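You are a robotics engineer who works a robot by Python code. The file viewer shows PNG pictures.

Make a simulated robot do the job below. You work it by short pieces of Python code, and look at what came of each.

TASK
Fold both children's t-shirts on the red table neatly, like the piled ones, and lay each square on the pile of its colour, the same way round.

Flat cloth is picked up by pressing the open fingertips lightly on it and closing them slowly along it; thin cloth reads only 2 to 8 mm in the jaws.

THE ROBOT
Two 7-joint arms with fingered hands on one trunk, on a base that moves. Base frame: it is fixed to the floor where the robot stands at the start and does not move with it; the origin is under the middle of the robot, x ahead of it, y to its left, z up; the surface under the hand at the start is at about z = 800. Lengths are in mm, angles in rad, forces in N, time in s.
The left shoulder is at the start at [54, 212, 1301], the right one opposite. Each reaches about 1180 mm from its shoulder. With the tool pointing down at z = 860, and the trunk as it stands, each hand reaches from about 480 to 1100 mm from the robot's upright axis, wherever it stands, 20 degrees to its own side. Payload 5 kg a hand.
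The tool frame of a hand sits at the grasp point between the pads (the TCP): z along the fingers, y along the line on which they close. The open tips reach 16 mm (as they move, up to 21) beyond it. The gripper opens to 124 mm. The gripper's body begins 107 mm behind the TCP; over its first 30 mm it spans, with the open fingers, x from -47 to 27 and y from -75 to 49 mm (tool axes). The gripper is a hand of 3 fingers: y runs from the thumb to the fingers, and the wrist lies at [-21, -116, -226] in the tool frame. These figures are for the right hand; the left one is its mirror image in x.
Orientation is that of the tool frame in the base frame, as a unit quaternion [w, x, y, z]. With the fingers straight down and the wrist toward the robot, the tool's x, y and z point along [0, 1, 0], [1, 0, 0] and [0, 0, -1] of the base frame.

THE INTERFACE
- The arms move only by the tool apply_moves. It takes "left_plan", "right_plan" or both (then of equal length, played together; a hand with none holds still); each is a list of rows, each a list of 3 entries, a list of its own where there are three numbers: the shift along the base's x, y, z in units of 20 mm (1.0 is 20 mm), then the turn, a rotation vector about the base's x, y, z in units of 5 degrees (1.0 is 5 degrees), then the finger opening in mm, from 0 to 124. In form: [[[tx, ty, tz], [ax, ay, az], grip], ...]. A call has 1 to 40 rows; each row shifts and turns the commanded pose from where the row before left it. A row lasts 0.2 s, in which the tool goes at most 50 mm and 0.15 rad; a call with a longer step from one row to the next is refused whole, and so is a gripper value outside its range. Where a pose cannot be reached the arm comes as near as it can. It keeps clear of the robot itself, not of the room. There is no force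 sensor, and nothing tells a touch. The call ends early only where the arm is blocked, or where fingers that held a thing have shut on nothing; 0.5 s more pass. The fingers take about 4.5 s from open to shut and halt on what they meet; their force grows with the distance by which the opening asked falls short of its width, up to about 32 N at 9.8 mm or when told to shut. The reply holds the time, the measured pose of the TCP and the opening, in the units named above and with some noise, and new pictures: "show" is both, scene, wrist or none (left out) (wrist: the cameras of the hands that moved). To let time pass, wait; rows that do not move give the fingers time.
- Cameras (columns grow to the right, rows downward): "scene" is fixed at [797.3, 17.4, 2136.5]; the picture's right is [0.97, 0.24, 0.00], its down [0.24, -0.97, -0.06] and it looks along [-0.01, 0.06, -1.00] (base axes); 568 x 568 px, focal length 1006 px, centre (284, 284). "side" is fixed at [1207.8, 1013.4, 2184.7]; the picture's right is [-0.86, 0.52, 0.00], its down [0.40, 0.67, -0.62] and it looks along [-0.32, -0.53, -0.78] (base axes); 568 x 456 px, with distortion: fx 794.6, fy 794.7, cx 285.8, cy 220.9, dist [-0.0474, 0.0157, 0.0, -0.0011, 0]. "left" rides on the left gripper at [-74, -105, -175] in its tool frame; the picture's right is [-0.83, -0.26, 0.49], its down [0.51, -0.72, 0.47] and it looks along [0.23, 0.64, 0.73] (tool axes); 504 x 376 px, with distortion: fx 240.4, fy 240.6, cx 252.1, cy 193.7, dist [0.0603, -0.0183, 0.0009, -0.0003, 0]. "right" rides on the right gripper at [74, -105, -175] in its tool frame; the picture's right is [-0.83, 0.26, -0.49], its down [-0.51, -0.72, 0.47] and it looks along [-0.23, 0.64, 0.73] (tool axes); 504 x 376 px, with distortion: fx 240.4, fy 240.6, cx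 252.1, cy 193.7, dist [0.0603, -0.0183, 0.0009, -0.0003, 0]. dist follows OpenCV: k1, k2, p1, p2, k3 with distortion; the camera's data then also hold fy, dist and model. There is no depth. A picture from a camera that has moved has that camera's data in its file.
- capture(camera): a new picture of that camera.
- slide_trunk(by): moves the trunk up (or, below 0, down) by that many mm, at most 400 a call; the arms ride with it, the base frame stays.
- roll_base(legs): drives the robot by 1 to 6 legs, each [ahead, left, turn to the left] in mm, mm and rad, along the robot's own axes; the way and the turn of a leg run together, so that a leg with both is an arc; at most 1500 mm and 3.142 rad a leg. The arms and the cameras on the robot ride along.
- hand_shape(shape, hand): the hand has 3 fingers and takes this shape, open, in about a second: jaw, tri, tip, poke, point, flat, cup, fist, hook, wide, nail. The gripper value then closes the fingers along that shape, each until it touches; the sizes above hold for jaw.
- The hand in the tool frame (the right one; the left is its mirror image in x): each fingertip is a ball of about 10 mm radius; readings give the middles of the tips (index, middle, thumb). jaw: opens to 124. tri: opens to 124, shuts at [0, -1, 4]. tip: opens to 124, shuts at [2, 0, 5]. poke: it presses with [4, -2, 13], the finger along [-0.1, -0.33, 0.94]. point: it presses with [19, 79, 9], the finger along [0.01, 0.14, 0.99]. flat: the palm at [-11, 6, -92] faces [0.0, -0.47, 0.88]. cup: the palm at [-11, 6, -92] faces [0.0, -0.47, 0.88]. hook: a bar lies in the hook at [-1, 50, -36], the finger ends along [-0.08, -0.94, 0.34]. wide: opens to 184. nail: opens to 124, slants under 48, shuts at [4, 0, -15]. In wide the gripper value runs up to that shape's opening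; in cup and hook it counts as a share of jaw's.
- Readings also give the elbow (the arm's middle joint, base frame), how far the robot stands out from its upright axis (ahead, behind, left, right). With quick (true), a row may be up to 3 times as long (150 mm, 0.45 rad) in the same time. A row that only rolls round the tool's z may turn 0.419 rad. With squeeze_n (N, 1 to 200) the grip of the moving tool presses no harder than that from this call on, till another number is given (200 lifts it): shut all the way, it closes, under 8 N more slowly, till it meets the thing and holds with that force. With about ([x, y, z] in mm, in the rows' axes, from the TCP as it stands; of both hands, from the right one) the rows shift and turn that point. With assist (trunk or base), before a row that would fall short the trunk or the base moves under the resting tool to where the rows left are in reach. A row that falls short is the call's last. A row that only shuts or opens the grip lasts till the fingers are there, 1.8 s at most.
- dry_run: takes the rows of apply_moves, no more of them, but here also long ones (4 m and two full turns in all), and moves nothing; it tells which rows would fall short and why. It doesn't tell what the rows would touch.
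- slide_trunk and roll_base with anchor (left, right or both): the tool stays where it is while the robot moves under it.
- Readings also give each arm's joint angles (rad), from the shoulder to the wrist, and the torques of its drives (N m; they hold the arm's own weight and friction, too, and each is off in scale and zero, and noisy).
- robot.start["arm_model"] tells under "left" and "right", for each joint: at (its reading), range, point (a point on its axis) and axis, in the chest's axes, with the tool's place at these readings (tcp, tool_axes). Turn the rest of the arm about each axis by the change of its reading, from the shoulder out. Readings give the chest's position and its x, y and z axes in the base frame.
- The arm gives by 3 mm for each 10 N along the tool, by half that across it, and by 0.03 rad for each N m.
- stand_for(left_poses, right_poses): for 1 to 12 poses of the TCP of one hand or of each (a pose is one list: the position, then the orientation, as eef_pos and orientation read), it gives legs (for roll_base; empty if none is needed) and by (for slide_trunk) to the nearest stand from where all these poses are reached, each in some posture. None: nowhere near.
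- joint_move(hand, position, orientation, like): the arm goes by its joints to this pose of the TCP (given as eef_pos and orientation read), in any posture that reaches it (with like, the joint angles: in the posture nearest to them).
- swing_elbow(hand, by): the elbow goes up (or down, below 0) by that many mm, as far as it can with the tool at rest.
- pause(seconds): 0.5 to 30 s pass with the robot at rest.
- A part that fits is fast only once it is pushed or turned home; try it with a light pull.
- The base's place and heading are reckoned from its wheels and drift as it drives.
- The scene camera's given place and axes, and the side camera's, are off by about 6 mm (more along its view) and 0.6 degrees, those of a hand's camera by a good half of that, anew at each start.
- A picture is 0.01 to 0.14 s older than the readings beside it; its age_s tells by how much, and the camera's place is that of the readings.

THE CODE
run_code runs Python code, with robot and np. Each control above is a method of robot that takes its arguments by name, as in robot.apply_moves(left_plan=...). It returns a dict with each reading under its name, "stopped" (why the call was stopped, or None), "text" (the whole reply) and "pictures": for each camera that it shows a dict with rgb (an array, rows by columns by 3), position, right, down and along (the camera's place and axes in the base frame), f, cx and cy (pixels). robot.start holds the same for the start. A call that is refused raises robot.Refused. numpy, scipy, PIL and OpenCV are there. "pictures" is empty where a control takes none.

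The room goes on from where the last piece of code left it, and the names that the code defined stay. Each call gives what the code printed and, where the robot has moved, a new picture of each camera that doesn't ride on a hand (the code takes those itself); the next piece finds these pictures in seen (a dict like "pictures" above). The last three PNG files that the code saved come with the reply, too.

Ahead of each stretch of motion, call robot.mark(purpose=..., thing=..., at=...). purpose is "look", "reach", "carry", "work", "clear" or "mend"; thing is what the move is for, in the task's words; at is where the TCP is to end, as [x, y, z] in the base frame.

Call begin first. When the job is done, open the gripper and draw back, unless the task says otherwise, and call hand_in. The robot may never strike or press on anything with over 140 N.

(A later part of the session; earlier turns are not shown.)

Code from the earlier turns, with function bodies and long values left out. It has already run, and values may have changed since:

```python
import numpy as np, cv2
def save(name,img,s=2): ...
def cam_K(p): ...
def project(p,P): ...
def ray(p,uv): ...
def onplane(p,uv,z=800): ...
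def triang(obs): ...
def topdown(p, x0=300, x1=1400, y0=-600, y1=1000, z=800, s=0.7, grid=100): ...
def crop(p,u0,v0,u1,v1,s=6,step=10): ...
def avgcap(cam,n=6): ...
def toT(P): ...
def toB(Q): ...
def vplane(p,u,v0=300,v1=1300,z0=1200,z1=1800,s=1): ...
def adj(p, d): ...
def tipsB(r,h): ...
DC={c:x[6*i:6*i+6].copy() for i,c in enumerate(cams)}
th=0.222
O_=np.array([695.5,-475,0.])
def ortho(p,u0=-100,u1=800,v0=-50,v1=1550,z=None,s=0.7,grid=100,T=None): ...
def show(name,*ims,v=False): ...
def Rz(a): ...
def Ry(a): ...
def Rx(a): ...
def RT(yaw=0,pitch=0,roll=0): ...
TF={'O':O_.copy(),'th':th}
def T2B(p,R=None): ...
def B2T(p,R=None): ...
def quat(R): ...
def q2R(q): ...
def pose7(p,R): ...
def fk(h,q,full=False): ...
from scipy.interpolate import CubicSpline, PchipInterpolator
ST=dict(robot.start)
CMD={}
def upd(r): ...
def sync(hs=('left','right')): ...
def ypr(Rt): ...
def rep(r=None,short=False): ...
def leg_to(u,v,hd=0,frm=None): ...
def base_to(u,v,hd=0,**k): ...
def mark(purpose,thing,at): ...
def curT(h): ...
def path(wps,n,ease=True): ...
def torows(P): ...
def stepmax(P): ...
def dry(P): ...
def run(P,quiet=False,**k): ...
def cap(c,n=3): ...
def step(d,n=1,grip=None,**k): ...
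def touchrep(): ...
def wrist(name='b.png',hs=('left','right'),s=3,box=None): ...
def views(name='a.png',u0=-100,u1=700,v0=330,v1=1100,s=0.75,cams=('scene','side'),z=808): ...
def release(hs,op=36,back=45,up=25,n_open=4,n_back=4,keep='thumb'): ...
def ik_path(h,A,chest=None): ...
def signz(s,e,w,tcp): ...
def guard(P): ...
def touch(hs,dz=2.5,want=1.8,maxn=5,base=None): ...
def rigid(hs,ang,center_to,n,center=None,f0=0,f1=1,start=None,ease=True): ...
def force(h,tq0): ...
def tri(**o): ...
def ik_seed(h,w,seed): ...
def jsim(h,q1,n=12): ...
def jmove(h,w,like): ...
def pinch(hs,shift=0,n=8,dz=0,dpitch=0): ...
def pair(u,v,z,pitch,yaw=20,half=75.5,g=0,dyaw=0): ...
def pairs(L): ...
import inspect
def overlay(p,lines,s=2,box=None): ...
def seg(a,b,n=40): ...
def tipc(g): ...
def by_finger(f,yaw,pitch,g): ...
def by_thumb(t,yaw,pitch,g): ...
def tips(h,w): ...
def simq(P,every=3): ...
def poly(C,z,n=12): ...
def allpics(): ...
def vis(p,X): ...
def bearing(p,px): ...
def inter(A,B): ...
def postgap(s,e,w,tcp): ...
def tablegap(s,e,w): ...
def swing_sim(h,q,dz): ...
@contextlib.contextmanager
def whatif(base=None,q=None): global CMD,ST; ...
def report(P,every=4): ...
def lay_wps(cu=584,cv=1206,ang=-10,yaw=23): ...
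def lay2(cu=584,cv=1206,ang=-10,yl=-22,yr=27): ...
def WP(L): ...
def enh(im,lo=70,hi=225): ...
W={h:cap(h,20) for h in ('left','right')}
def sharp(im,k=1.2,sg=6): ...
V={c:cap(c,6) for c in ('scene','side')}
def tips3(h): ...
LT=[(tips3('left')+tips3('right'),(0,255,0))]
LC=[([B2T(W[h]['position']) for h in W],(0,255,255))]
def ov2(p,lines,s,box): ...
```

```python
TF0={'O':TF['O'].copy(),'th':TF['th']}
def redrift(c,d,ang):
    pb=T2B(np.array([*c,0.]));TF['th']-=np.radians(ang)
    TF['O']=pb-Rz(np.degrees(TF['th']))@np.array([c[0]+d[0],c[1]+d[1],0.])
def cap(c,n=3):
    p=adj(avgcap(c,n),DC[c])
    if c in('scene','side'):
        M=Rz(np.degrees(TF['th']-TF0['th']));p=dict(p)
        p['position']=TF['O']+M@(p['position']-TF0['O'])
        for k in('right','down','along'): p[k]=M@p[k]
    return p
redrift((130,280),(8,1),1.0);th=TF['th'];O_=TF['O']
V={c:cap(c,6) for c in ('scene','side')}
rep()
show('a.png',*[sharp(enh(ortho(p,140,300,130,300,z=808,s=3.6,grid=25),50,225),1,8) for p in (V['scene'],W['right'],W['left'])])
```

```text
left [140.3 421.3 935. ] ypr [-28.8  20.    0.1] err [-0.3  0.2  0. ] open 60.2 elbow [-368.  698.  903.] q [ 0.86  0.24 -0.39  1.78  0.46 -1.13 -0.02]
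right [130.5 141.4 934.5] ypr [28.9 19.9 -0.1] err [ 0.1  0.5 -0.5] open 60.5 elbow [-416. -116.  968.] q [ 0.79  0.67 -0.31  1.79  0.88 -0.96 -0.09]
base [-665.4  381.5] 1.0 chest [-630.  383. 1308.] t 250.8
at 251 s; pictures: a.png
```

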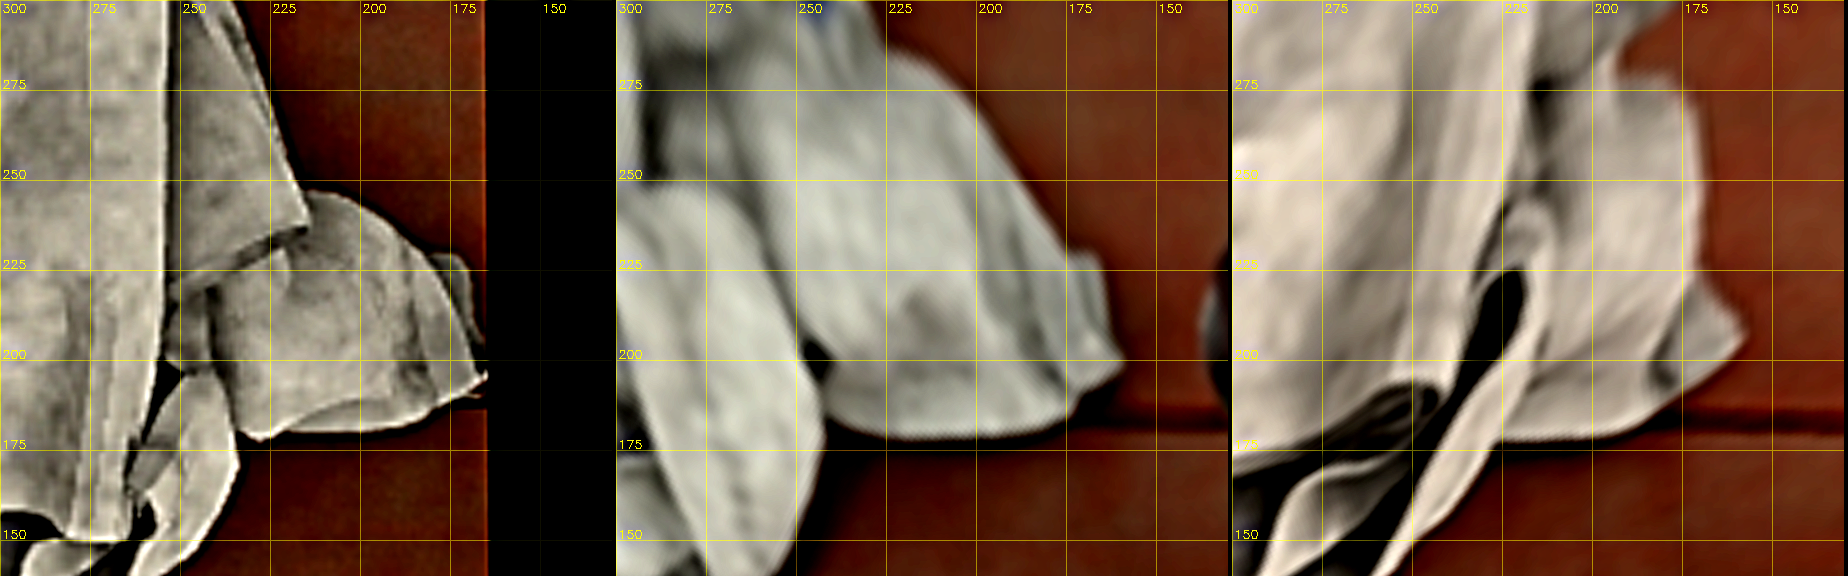

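```python
print(np.round(B2T(onplane(V['side'],[(118,52),(0,125)],790))))
wp={'left':[[165,340,945,-20,8,0,52],by_finger((205,222,900),-10,-5,44),by_finger((212,202,845),-8,-8,44),by_finger((212,202,818),-8,-8,44)],
    'right':[[60,70,945,34,20,0,60],[-30,20,940,42,20,0,60],[-70,5,935,45,20,0,60],[-85,0,932,46,20,0,60]]}
P=path(wp,15)
report(P,0)
print(tips('left',P['left'][-1]))
if dry(P):
    mark('reach','white t-shirt',P['left'][-1][:3])
    r=run(P);touchrep()
    W={h:cap(h,4) for h in ('left','right')}
    show('b.png',crop(W['left'],130,120,430,376,s=3),crop(W['right'],60,60,360,316,s=3))
```

```text
[[  -9. -207.  790.]
 [ 371. -185.  790.]]
left post gap 798 table gap 155 sign top 1206 ikerr 0 min q4 1.04
right post gap 1345 table gap 218 sign top -1 ikerr 0 min q4 1.79
[[210.9 193.6 818.3]
 [214.2 217.8 817.8]
 [148.4 210.9 828.2]]
step [27.597  0.066]
every row is in reach
left [181.1 206.1 827.8] ypr [-8.  -7.9  0. ] err [-0.1 -0.2  0.6] open 43.8 elbow [-206.  558. 1053.] q [ 1.35 -0.02 -1.06  1.04  0.47 -1.28  0.76]
right [-8.520e+01  3.000e-01  9.321e+02] ypr [46.  20.  -0.3] err [-0.2  0.3  0.1] open 60.5 elbow [-630. -239. 1054.] q [ 0.11  1.01  0.22  2.01  1.62 -0.88 -0.69]
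base [-665.4  381.4] 1.0 chest [-630.  383. 1308.] t 254.2
l cmd z 827.2 err [-0.1 -0.2  0.6] op 43.8 tips [[-8.1, 32.0, 4.5], [16.1, 31.5, 5.2], [0.2, -33.2, 4.0]] tq [ 34.  -10.8  13.5  11.4  -0.5   1.1   0.2]
r cmd z 932.0 err [-0.2  0.3  0.1] op 60.5 tips [[8.7, 40.1, 4.8], [-16.3, 40.3, 5.1], [-0.3, -40.8, 3.8]] tq [14.8 37.9 17.5 12.8  0.7  0.9  0.2]
at 254 s; pictures: scene, side, b.png
```

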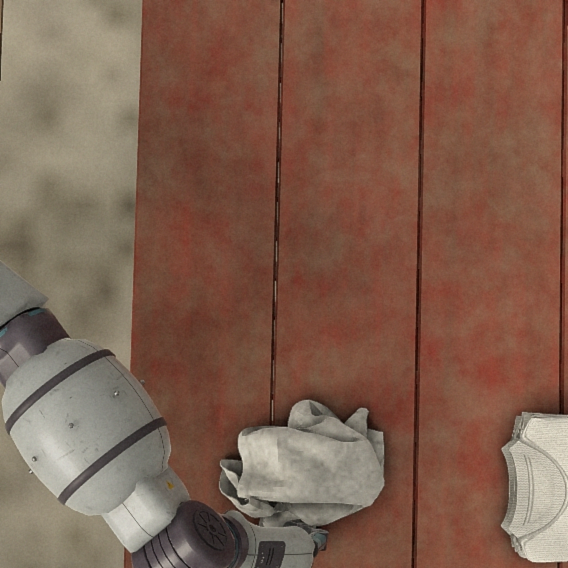

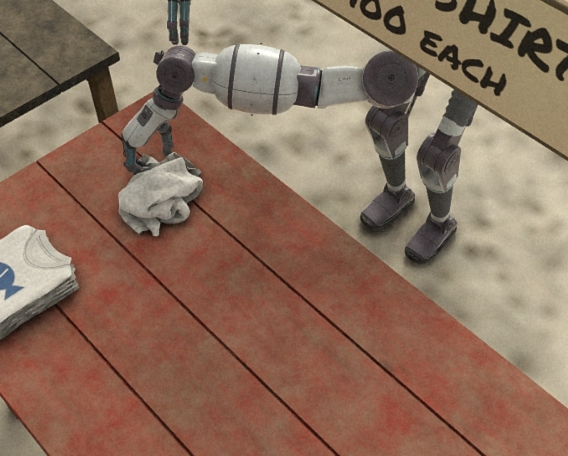

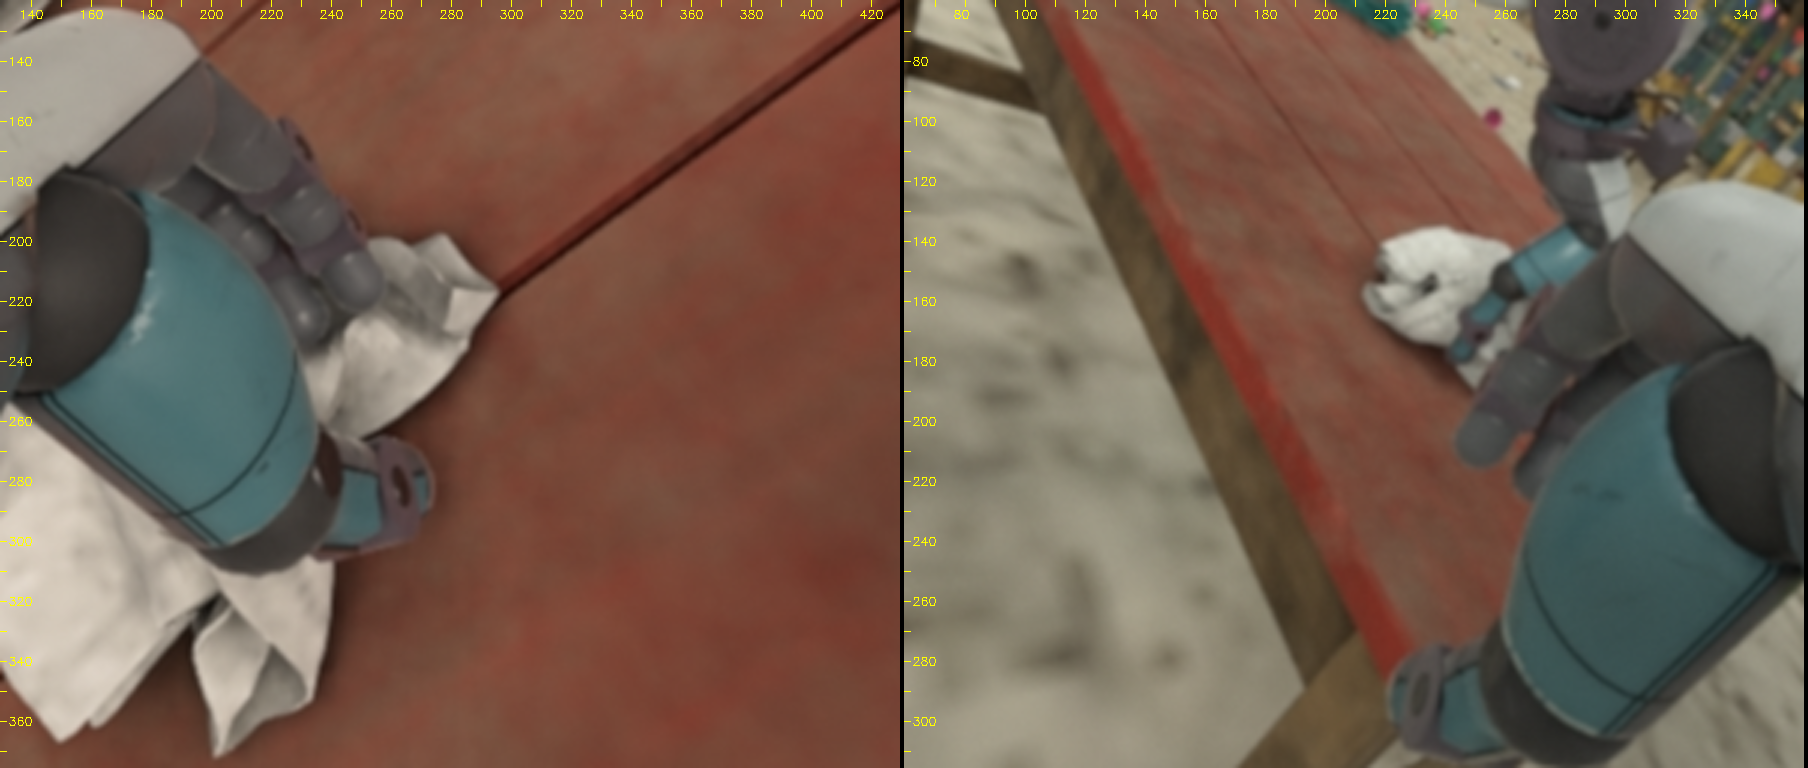

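```python
mark('work','white t-shirt',[25,200,820])
tqa=np.array(ST['left_joint torques'])
P={'left':np.array([by_finger((212,202,z),-8,-8,44) for z in (814,810.5)])}
r=run(P,quiet=True);touchrep()
err=(B2T(ST['left_eef_pos'])-B2T(CMD['left'][0]))[2]
print(err,np.round(np.array(ST['left_joint torques'])-tqa,1))
if err>2:
    P=path({'left':[by_finger((130,194,810.5),-13,-7,44),by_finger((58,190,810.5),-17,-4,44)]},10)
    r=run(P,quiet=True);touchrep()
    W={h:cap(h,4) for h in ('left','right')};V={c:cap(c,3) for c in ('scene','side')}
    show('b.png',crop(W['left'],130,120,430,376,s=3),crop(W['right'],60,60,360,316,s=3))
    show('a.png',crop(V['scene'],100,380,400,568,s=3),crop(V['side'],90,60,290,248,s=3))
```

```text
l cmd z 819.7 err [-0.2 -0.3  3.8] op 43.5 tips [[-7.9, 31.3, 5.3], [14.8, 31.3, 4.0], [0.2, -33.2, 4.0]] tq [ 30.3 -10.3  10.6   8.3   0.5   0.    0.1]
r cmd z 932.0 err [-0.7  0.6 -0.3] op 60.5 tips [[8.7, 40.1, 4.8], [-16.3, 40.3, 5.1], [-0.3, -40.8, 3.8]] tq [14.5 37.6 19.1 13.4  0.8  1.   0.3]
3.7931740393183873 [-3.7  0.6 -3.  -3.1  1.  -1.1 -0.1]
l cmd z 817.5 err [ 1.8 -1.   4.9] op 43.5 tips [[-9.5, 31.4, 4.7], [16.0, 31.2, 4.8], [0.2, -33.2, 4.0]] tq [24.6 -9.8 11.2  8.5  1.2 -0.3  0.1]
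r cmd z 932.0 err [-0.   0.8  0.3] op 60.5 tips [[8.7, 40.1, 4.8], [-16.3, 40.3, 5.1], [-0.3, -40.8, 3.8]] tq [14.9 37.4 18.1 13.6  0.6  1.   0.1]
at 258 s; pictures: scene, side, b.png, a.png
```

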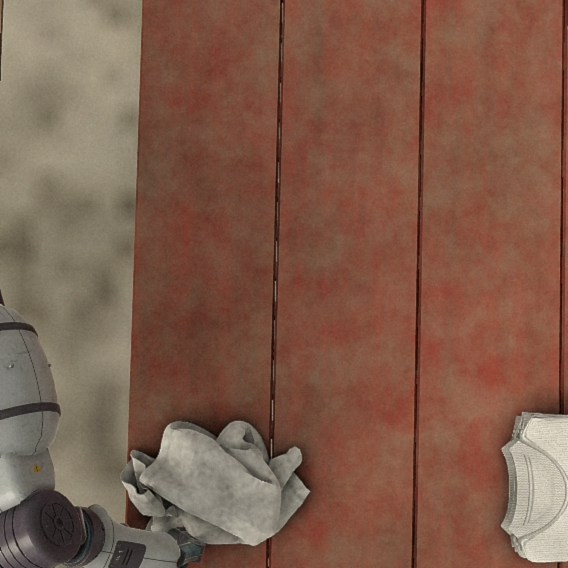

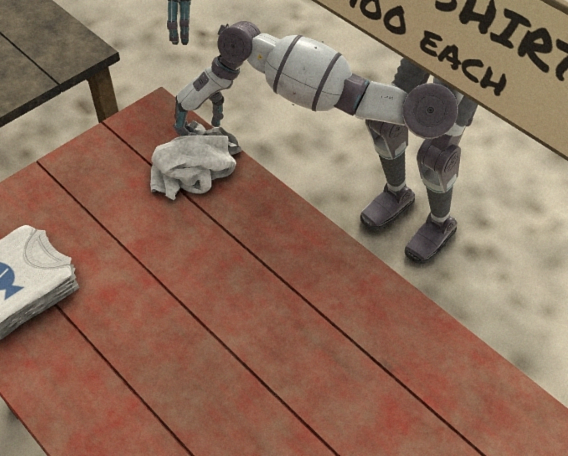

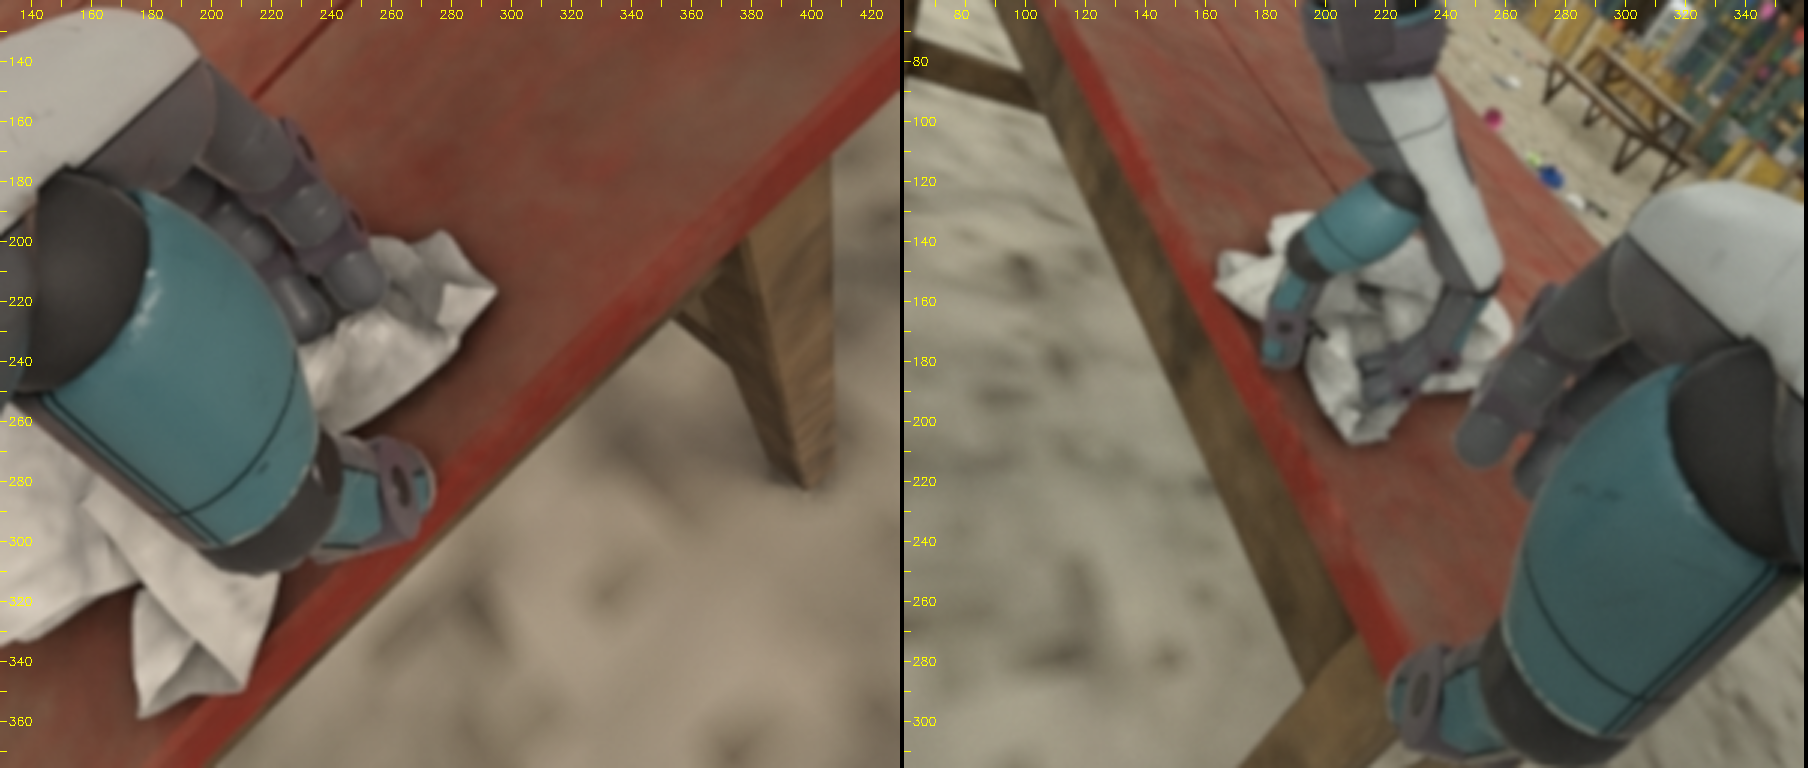

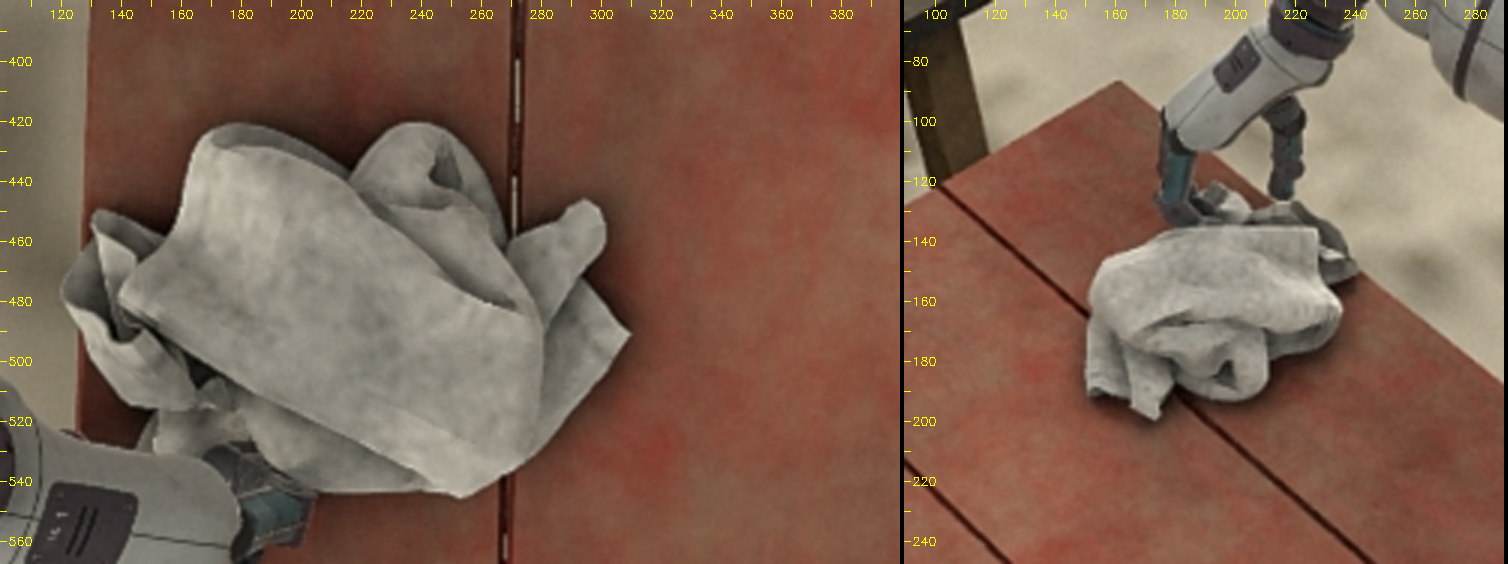

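```python
K=[(50,812,-4),(36,812,-2),(22,812,1),(11,812,4),(4,812,8),(4,818,14),(7,824,22),(11,826,30),(15,826,38),(19,824,46),(21,820,53),(22,815,57)]
P={'left':np.array([by_finger((u,190,z),-17,p,44+ (0 if i<5 else (i-4)*5)) for i,(u,z,p) in enumerate(K)])}
for w in P['left']: print(np.round(w),tips('left',w).tolist())
report(P,0)
if dry(P):
    mark('work','white t-shirt',P['left'][-1][:3])
    r=run(P);touchrep()
    W={h:cap(h,4) for h in ('left','right')};V={c:cap(c,3) for c in ('scene','side')}
    show('b.png',crop(W['left'],130,120,430,376,s=3),crop(W['right'],60,60,360,316,s=3))
    show('a.png',crop(V['scene'],40,380,340,568,s=3),crop(V['side'],110,60,310,248,s=3))
```

```text
[ 20. 199. 819. -17.  -4.   0.  44.] [[47.5, 181.9, 812.3], [54.7, 205.3, 811.8], [-11.9, 208.9, 817.7]]
[  6. 199. 818. -17.  -2.   0.  44.] [[33.5, 181.9, 812.3], [40.7, 205.3, 811.8], [-26.1, 209.0, 815.5]]
[ -9. 199. 816. -17.   1.   0.  44.] [[19.5, 181.9, 812.3], [26.7, 205.3, 811.8], [-40.2, 209.0, 812.1]]
[-20. 199. 815. -17.   4.   0.  44.] [[8.5, 181.9, 812.3], [15.7, 205.3, 811.8], [-51.1, 209.0, 808.7]]
[-27. 199. 812. -17.   8.   0.  44.] [[1.5, 181.9, 812.3], [8.7, 205.3, 811.8], [-57.7, 208.9, 804.1]]
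[-29. 200. 814. -17.  14.   0.  49.] [[1.4, 181.9, 818.3], [8.7, 205.3, 817.8], [-61.2, 209.9, 802.2]]
[-28. 201. 815. -17.  22.   0.  54.] [[4.4, 181.9, 824.3], [11.7, 205.3, 823.8], [-59.9, 210.5, 797.0]]
[-24. 201. 810. -17.  30.   0.  59.] [[8.4, 181.9, 826.3], [15.8, 205.3, 825.8], [-55.8, 210.4, 787.0]]
[-19. 201. 804. -17.  38.   0.  64.] [[12.3, 181.9, 826.2], [19.8, 205.3, 825.8], [-49.8, 209.8, 774.6]]
[-14. 200. 795. -17.  46.   0.  69.] [[16.3, 181.9, 824.2], [23.8, 205.3, 823.9], [-41.6, 208.5, 760.1]]
[-10. 199. 785. -17.  53.   0.  74.] [[18.3, 181.9, 820.2], [25.8, 205.3, 819.9], [-34.6, 207.0, 744.9]]
[ -8. 199. 776. -17.  57.   0.  79.] [[19.3, 181.9, 815.2], [26.8, 205.3, 814.9], [-31.0, 206.2, 731.8]]
left post gap 775 table gap 179 sign top 1066 ikerr 0 min q4 1.60
step [14.352  0.14 ]
every row is in reach
left [ -7.8 199.2 775.8] ypr [-17.5  57.1   0.5] err [-0.2  0.1 -0.3] open 79.5 elbow [-386.  703.  894.] q [ 0.87  0.29 -1.4   1.6  -1.2  -1.    1.78]
right [-8.470e+01  6.000e-01  9.323e+02] ypr [46.1 20.  -0.5] err [0.3 0.6 0.3] open 60.5 elbow [-629. -240. 1054.] q [ 0.12  1.01  0.21  2.01  1.61 -0.88 -0.69]
base [-665.5  381.5] 1.0 chest [-630.  383. 1309.] t 261.5
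l cmd z 776.1 err [-0.2  0.1 -0.3] op 79.5 tips [[-9.6, 49.0, 4.8], [15.0, 52.9, 5.5], [0.2, -49.9, 4.2]] tq [20.2 -8.9 12.5 13.8 -1.7 -0.6  0.2]
r cmd z 932.0 err [0.3 0.6 0.3] op 60.5 tips [[8.7, 40.1, 4.8], [-16.3, 40.3, 5.1], [-0.3, -40.8, 3.8]] tq [14.1 36.7 18.7 12.   0.8  0.9  0.1]
at 262 s; pictures: scene, side, b.png, a.png
```

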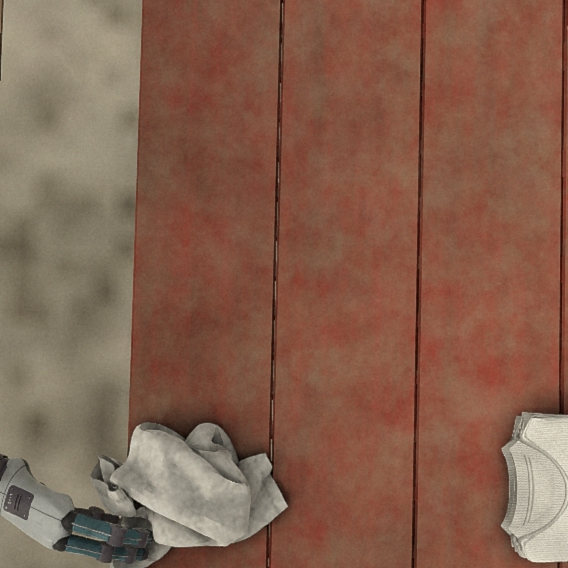

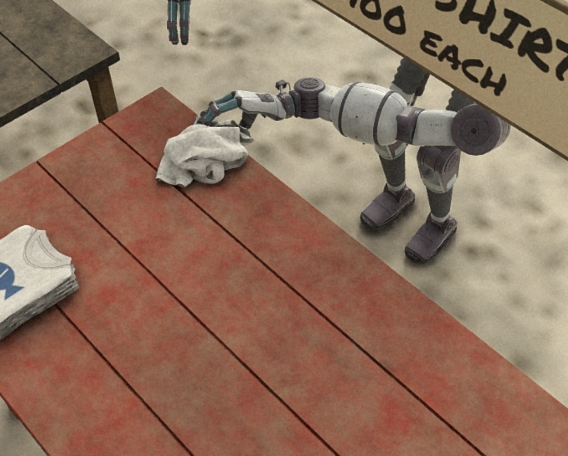

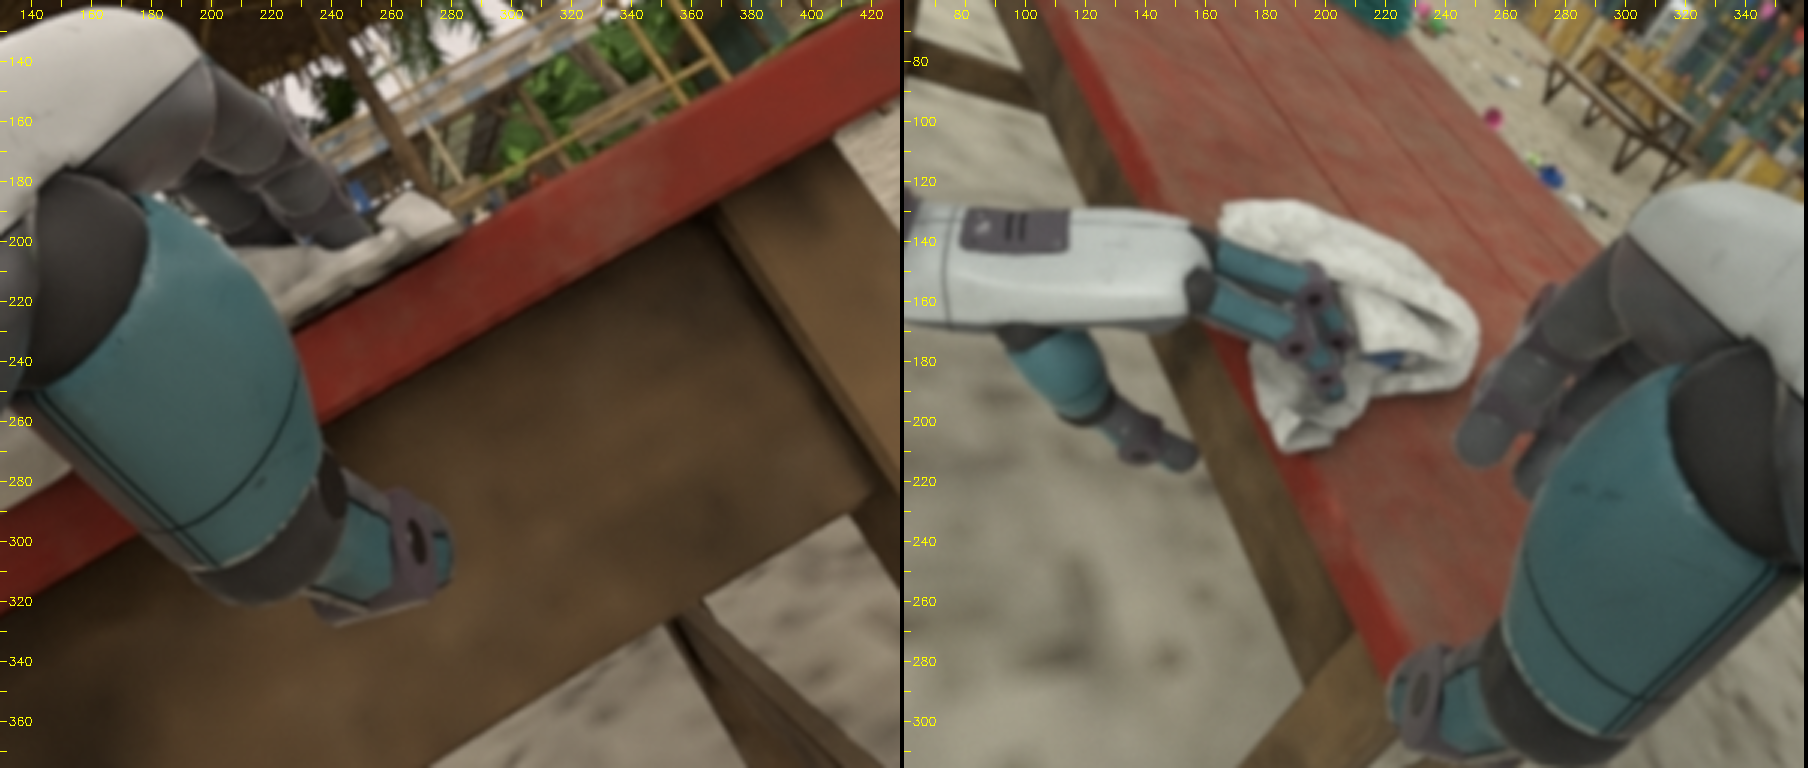

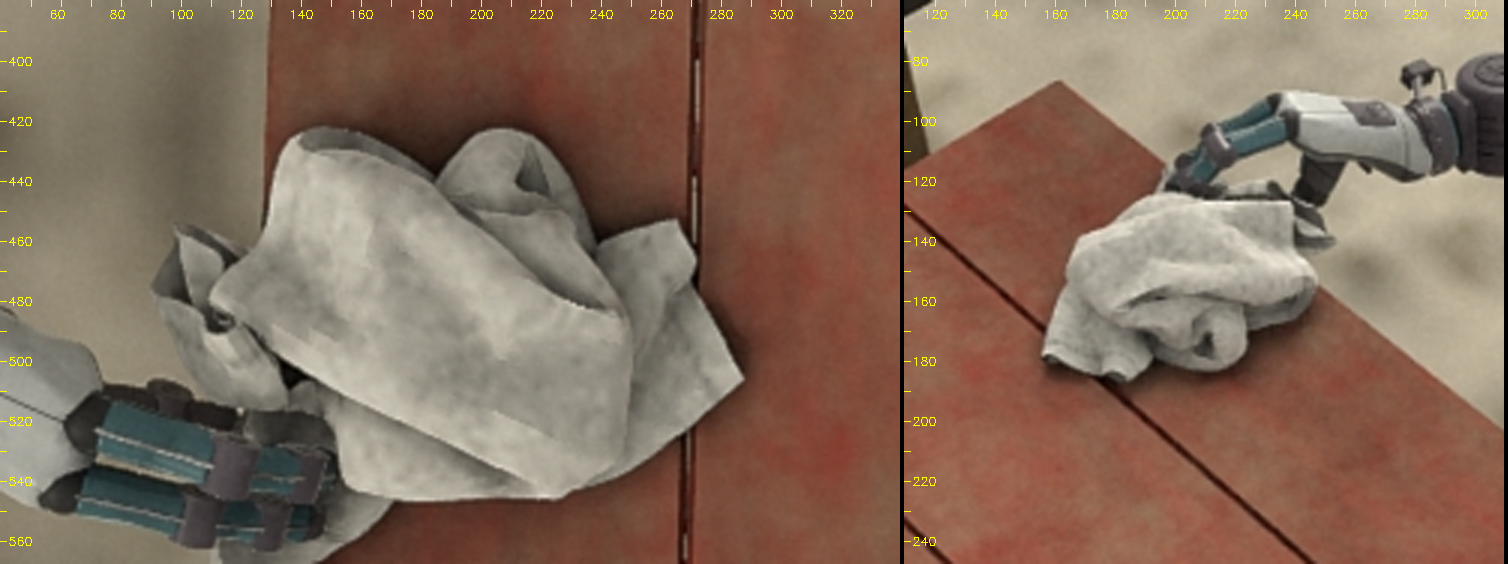

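```python
A=[by_finger((u,190,z),-17,p,g) for u,z,p,g in ((22,813,57,79),(19,812.5,58,76),(13,812.5,60,72),(7,812.5,63,67),(3,812.5,66,62),(1.5,812.5,68,57))]
mark('reach','white t-shirt',[-12,193,812])
r=run({'left':np.array(A)},quiet=True);touchrep()
W={h:cap(h,4) for h in ('left','right')};V={c:cap(c,3) for c in ('scene','side')}
show('b.png',crop(W['left'],170,140,370,340,s=4),crop(W['right'],90,110,290,310,s=4))
```

```text
l cmd z 778.6 err [-0.2  0.1  0.1] op 58.9 tips [[-7.7, 37.3, 5.2], [15.7, 41.8, 5.0], [-1.3, -38.2, 2.4]] tq [18.6 -7.9 11.2 13.6 -1.3 -0.7  0.1]
r cmd z 932.0 err [0.3 0.6 0.1] op 60.5 tips [[8.7, 40.1, 4.8], [-16.3, 40.3, 5.1], [-0.3, -40.8, 3.8]] tq [14.6 37.  17.7 12.2  0.9  0.9  0.2]
at 264 s; pictures: scene, side, b.png
```

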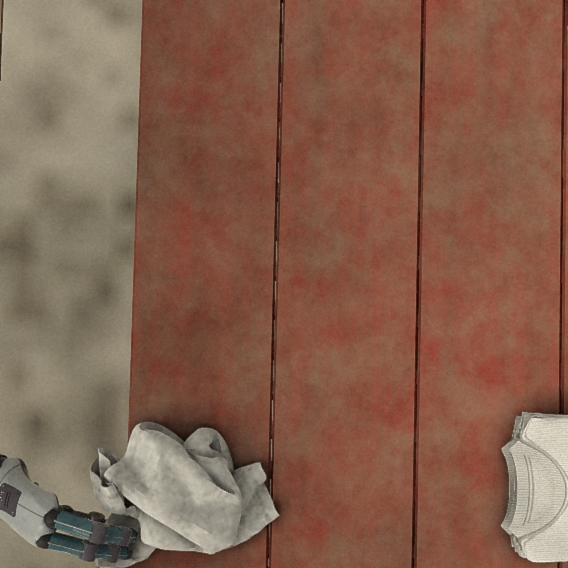

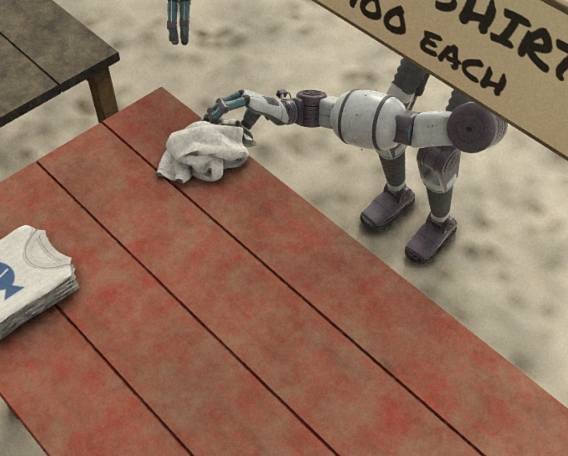

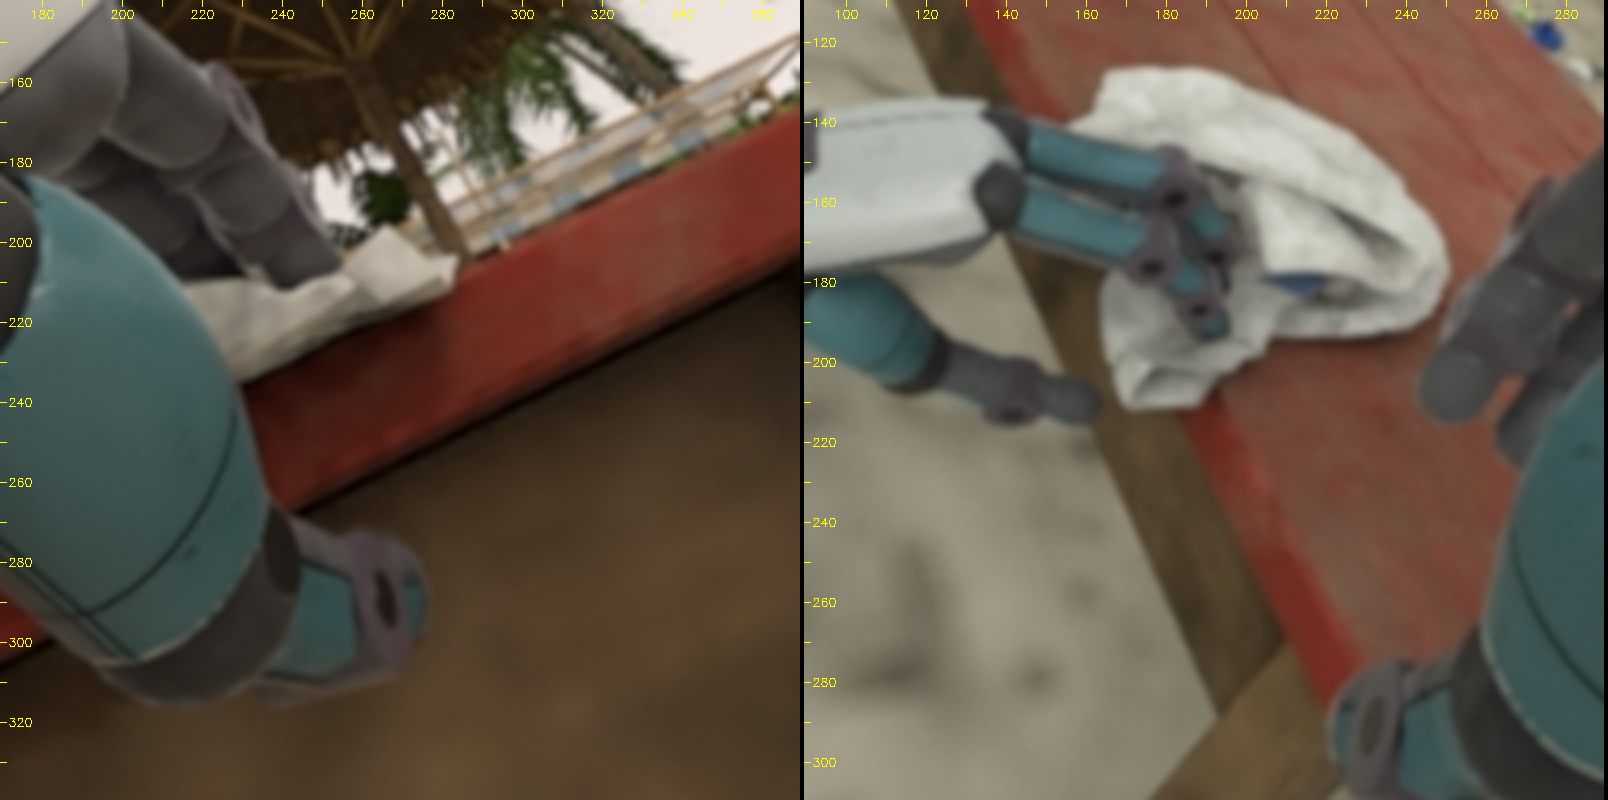

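```python
K=np.array([[57,1.5,812.5,68],[45,1,812.5,72],[25,0,813,70],[8,-2,815,63],[0,-3,818,60]])
f=PchipInterpolator(-K[:,0],K[:,1:])
A=[]
for g in np.linspace(57,0,13)[1:]:
    u,z,p=f(-g);A.append(by_finger((u,190,z),-17,p,g))
A+=[A[-1]]*2
r=run({'left':np.array(A)},quiet=True);touchrep()
W={h:cap(h,4) for h in ('left','right')};V={c:cap(c,3) for c in ('scene','side')}
show('b.png',crop(W['left'],170,140,370,340,s=4),crop(W['right'],90,110,290,310,s=4))
```

```text
l cmd z 811.7 err [-0.7 -0.2 -0. ] op 11.5 tips [[-9.0, 10.0, 4.3], [15.0, 14.6, 3.3], [-1.0, -11.4, 2.4]] tq [20.1 -9.  12.3 14.4 -1.8 -0.4  0.2]
r cmd z 932.0 err [0.3 0.6 0. ] op 60.5 tips [[8.7, 40.1, 4.8], [-16.3, 40.3, 5.1], [-0.3, -40.8, 3.8]] tq [14.3 37.7 17.9 12.3  0.8  0.9  0.1]
at 268 s; pictures: scene, side, b.png
```

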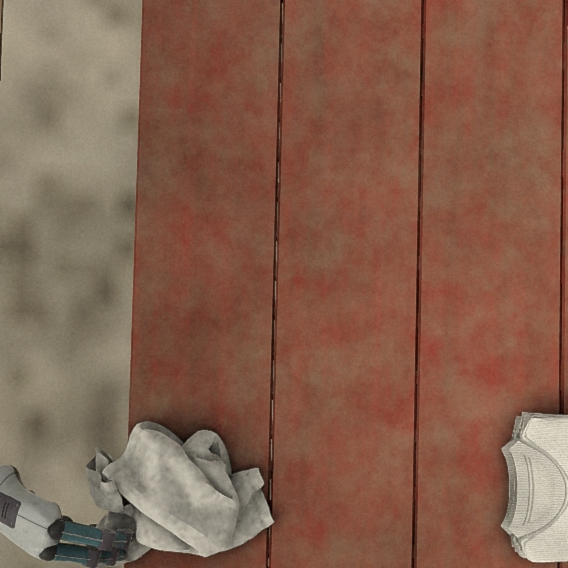

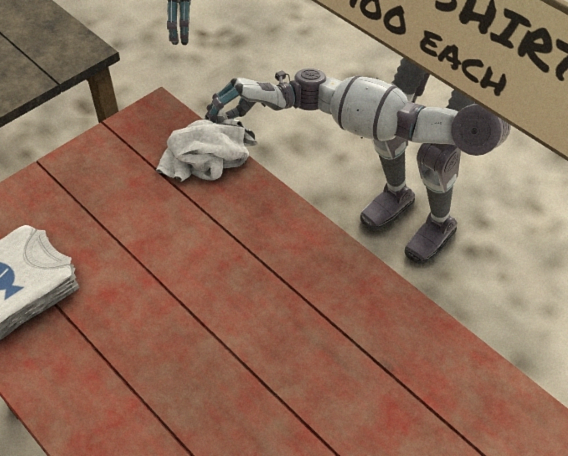

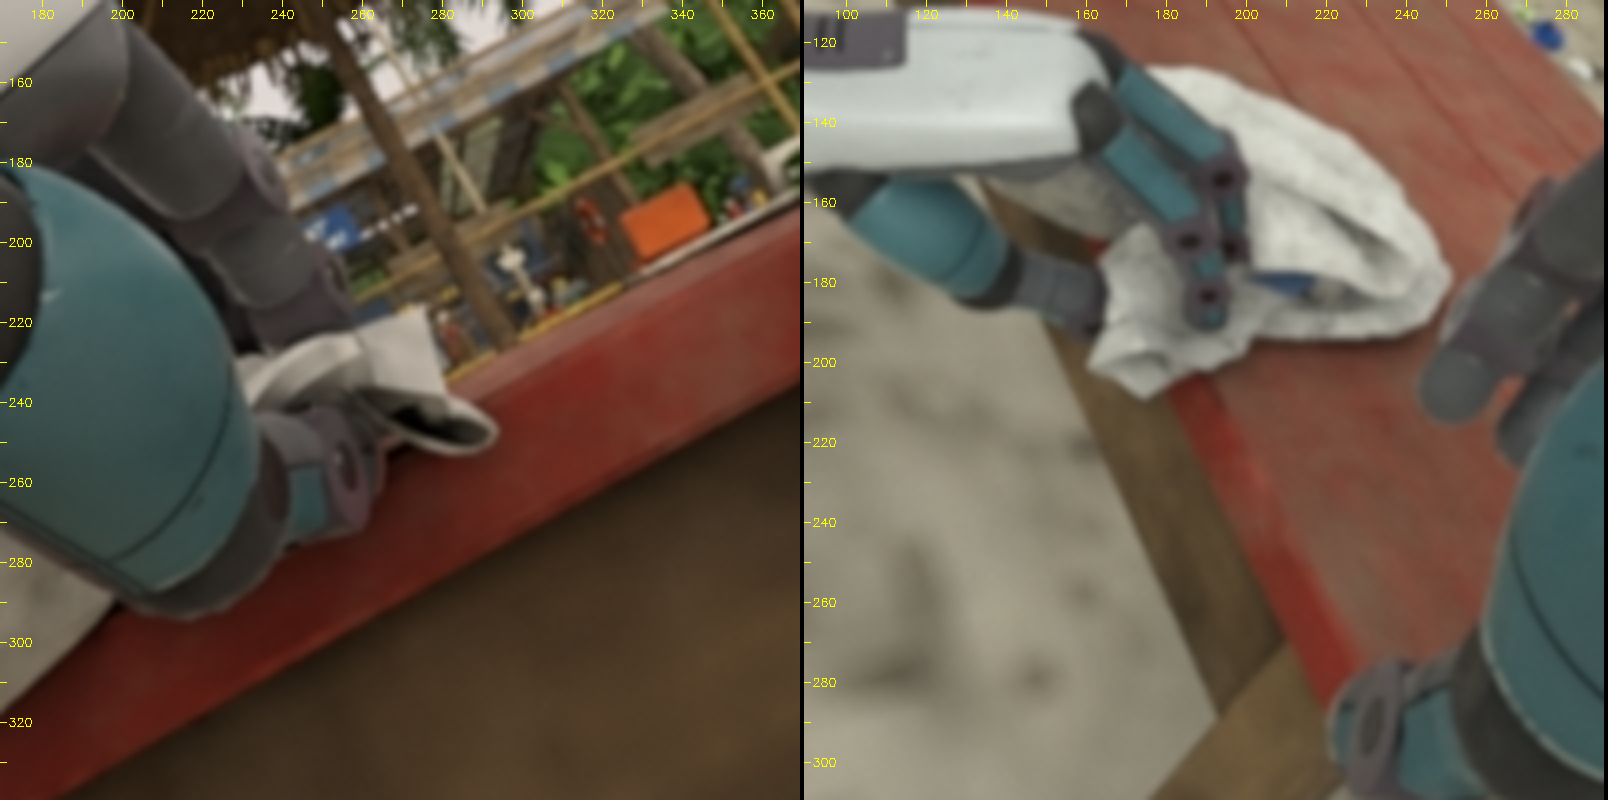

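```python
P=path({'left':[[-10,205,880,-17,55,0,0],[-15,260,1020,-17,40,0,0],[-50,360,1130,-15,28,0,0],[-130,480,1160,-12,22,0,0]]},18)
report(P,4)
if dry(P):
    mark('work','white t-shirt',[-130,480,1160])
    r=run(P);touchrep()
    r=robot.pause(seconds=1.0);upd(r)
    W={h:cap(h,4) for h in ('left','right')};V={c:cap(c,3) for c in ('scene','side')}
    show('b.png',crop(W['left'],0,0,504,376,s=1.9,step=0),crop(W['right'],0,0,504,376,s=1.9,step=0))
    show('a.png',crop(V['scene'],0,150,240,450,s=3),crop(V['side'],180,0,480,300,s=3))
```

```text
left post gap 584 table gap 194 sign top 1208 ikerr 52 min q4 1.67
   0 [-11. 194. 818. -17.  60.] q [ 0.87  0.3  -1.37  1.67 -1.2  -1.01  1.73] el [-386.  704.  894.]
   4 [-11. 221. 935. -17.  50.] q [ 0.96  0.37 -1.27  1.99 -0.7  -1.1   1.3 ] el [-352.  737.  926.]
   8 [ -20.  282. 1054.  -17.   36.] q [ 1.14  0.43 -1.11  2.24 -0.14 -1.38  1.02] el [-294.  770.  991.]
   12 [ -58.  376. 1137.  -15.   27.] q [ 1.25  0.54 -0.91  2.42  0.26 -1.64  0.95] el [-277.  821. 1048.]
   16 [-125.  474. 1160.  -12.   22.] q [ 1.21  0.74 -0.71  2.51  0.52 -1.75  0.98] el [-325.  903. 1075.]
   17 [-130.  480. 1160.  -12.   22.] q [ 1.2   0.75 -0.7   2.51  0.53 -1.75  0.98] el [-331.  910. 1077.]
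step [36.25   0.062]
left hand would fall short: row 15, 16, 17, 18 (row 15: joint 4 at its end (1 is at the shoulder); short by 7.0 mm and 0.0 rad; the last pose is in reach with the trunk moved by -250.0 mm; with assist the robot looks for a place from which the rows are in reach)
at 268 s; pictures: scene, side
```

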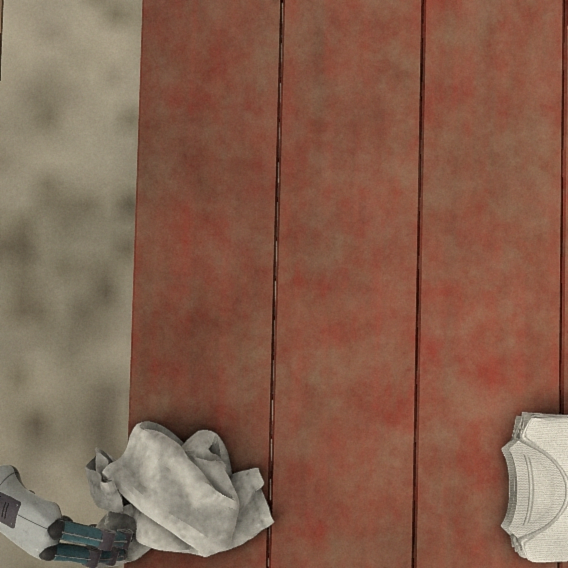

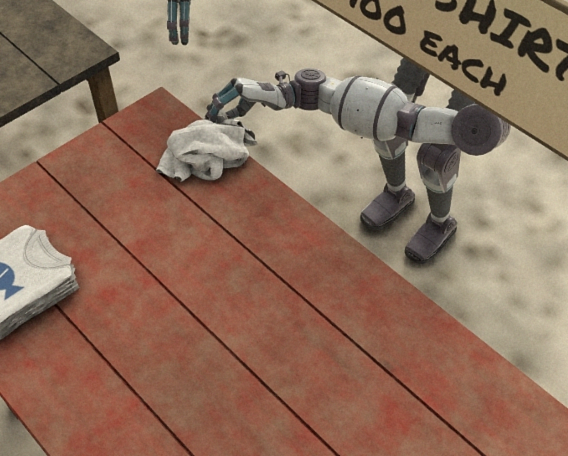

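```python
P=path({'left':[[-10,205,880,-17,55,0,0],[-15,240,1010,-17,42,0,0],[-35,290,1110,-17,32,0,0],[-85,340,1135,-17,27,0,0]]},15)
report(P,4)
if dry(P):
    mark('work','white t-shirt',[-85,340,1135])
    r=run(P);touchrep()
    W={h:cap(h,4) for h in ('left','right')};V={c:cap(c,3) for c in ('scene','side')}
    show('b.png',crop(W['left'],0,0,504,376,s=1.9,step=0),crop(W['right'],0,0,504,376,s=1.9,step=0))
    show('a.png',crop(V['scene'],0,268,240,568,s=3),crop(V['side'],120,0,420,300,s=3))
```

```text
left post gap 683 table gap 194 sign top -1 ikerr 0 min q4 1.67
   0 [-11. 194. 818. -17.  60.] q [ 0.87  0.3  -1.37  1.67 -1.2  -1.01  1.73] el [-386.  704.  894.]
   4 [-11. 216. 927. -17.  51.] q [ 0.95  0.36 -1.28  1.97 -0.74 -1.08  1.33] el [-355.  733.  923.]
   8 [ -19.  255. 1049.  -17.   38.] q [ 1.12  0.38 -1.14  2.21 -0.21 -1.37  1.03] el [-292.  746.  980.]
   12 [ -64.  322. 1130.  -17.   29.] q [ 1.24  0.43 -0.97  2.39  0.16 -1.65  0.93] el [-263.  773. 1028.]
   14 [ -85.  340. 1135.  -17.   27.] q [ 1.23  0.46 -0.94  2.45  0.22 -1.7   0.93] el [-267.  785. 1031.]
step [33.983  0.055]
every row is in reach
left [ -84.9  339.8 1135.4] ypr [-17.2  27.   -0.2] err [ 0.1 -0.2  0.4] open 1.1 elbow [-264.  790. 1037.] q [ 1.25  0.47 -0.95  2.45  0.23 -1.7   0.95]
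right [-8.470e+01  6.000e-01  9.321e+02] ypr [46.1 20.  -0.4] err [0.3 0.6 0.1] open 60.5 elbow [-629. -240. 1054.] q [ 0.12  1.02  0.22  2.01  1.62 -0.88 -0.69]
base [-665.4  381.4] 1.0 chest [-630.  383. 1308.] t 271.3
l cmd z 1135.0 err [ 0.1 -0.2  0.4] op 1.1 tips [[-11.1, 6.9, 3.5], [15.9, 10.0, 4.3], [2.5, -8.6, 3.2]] tq [24.4  0.7 15.   4.2 -1.9  1.6  0.2]
r cmd z 932.0 err [0.3 0.6 0.1] op 60.5 tips [[8.7, 40.1, 4.8], [-16.3, 40.3, 5.1], [-0.3, -40.8, 3.8]] tq [15.  37.9 18.7 12.7  0.6  1.   0.1]
at 272 s; pictures: scene, side, b.png, a.png
```

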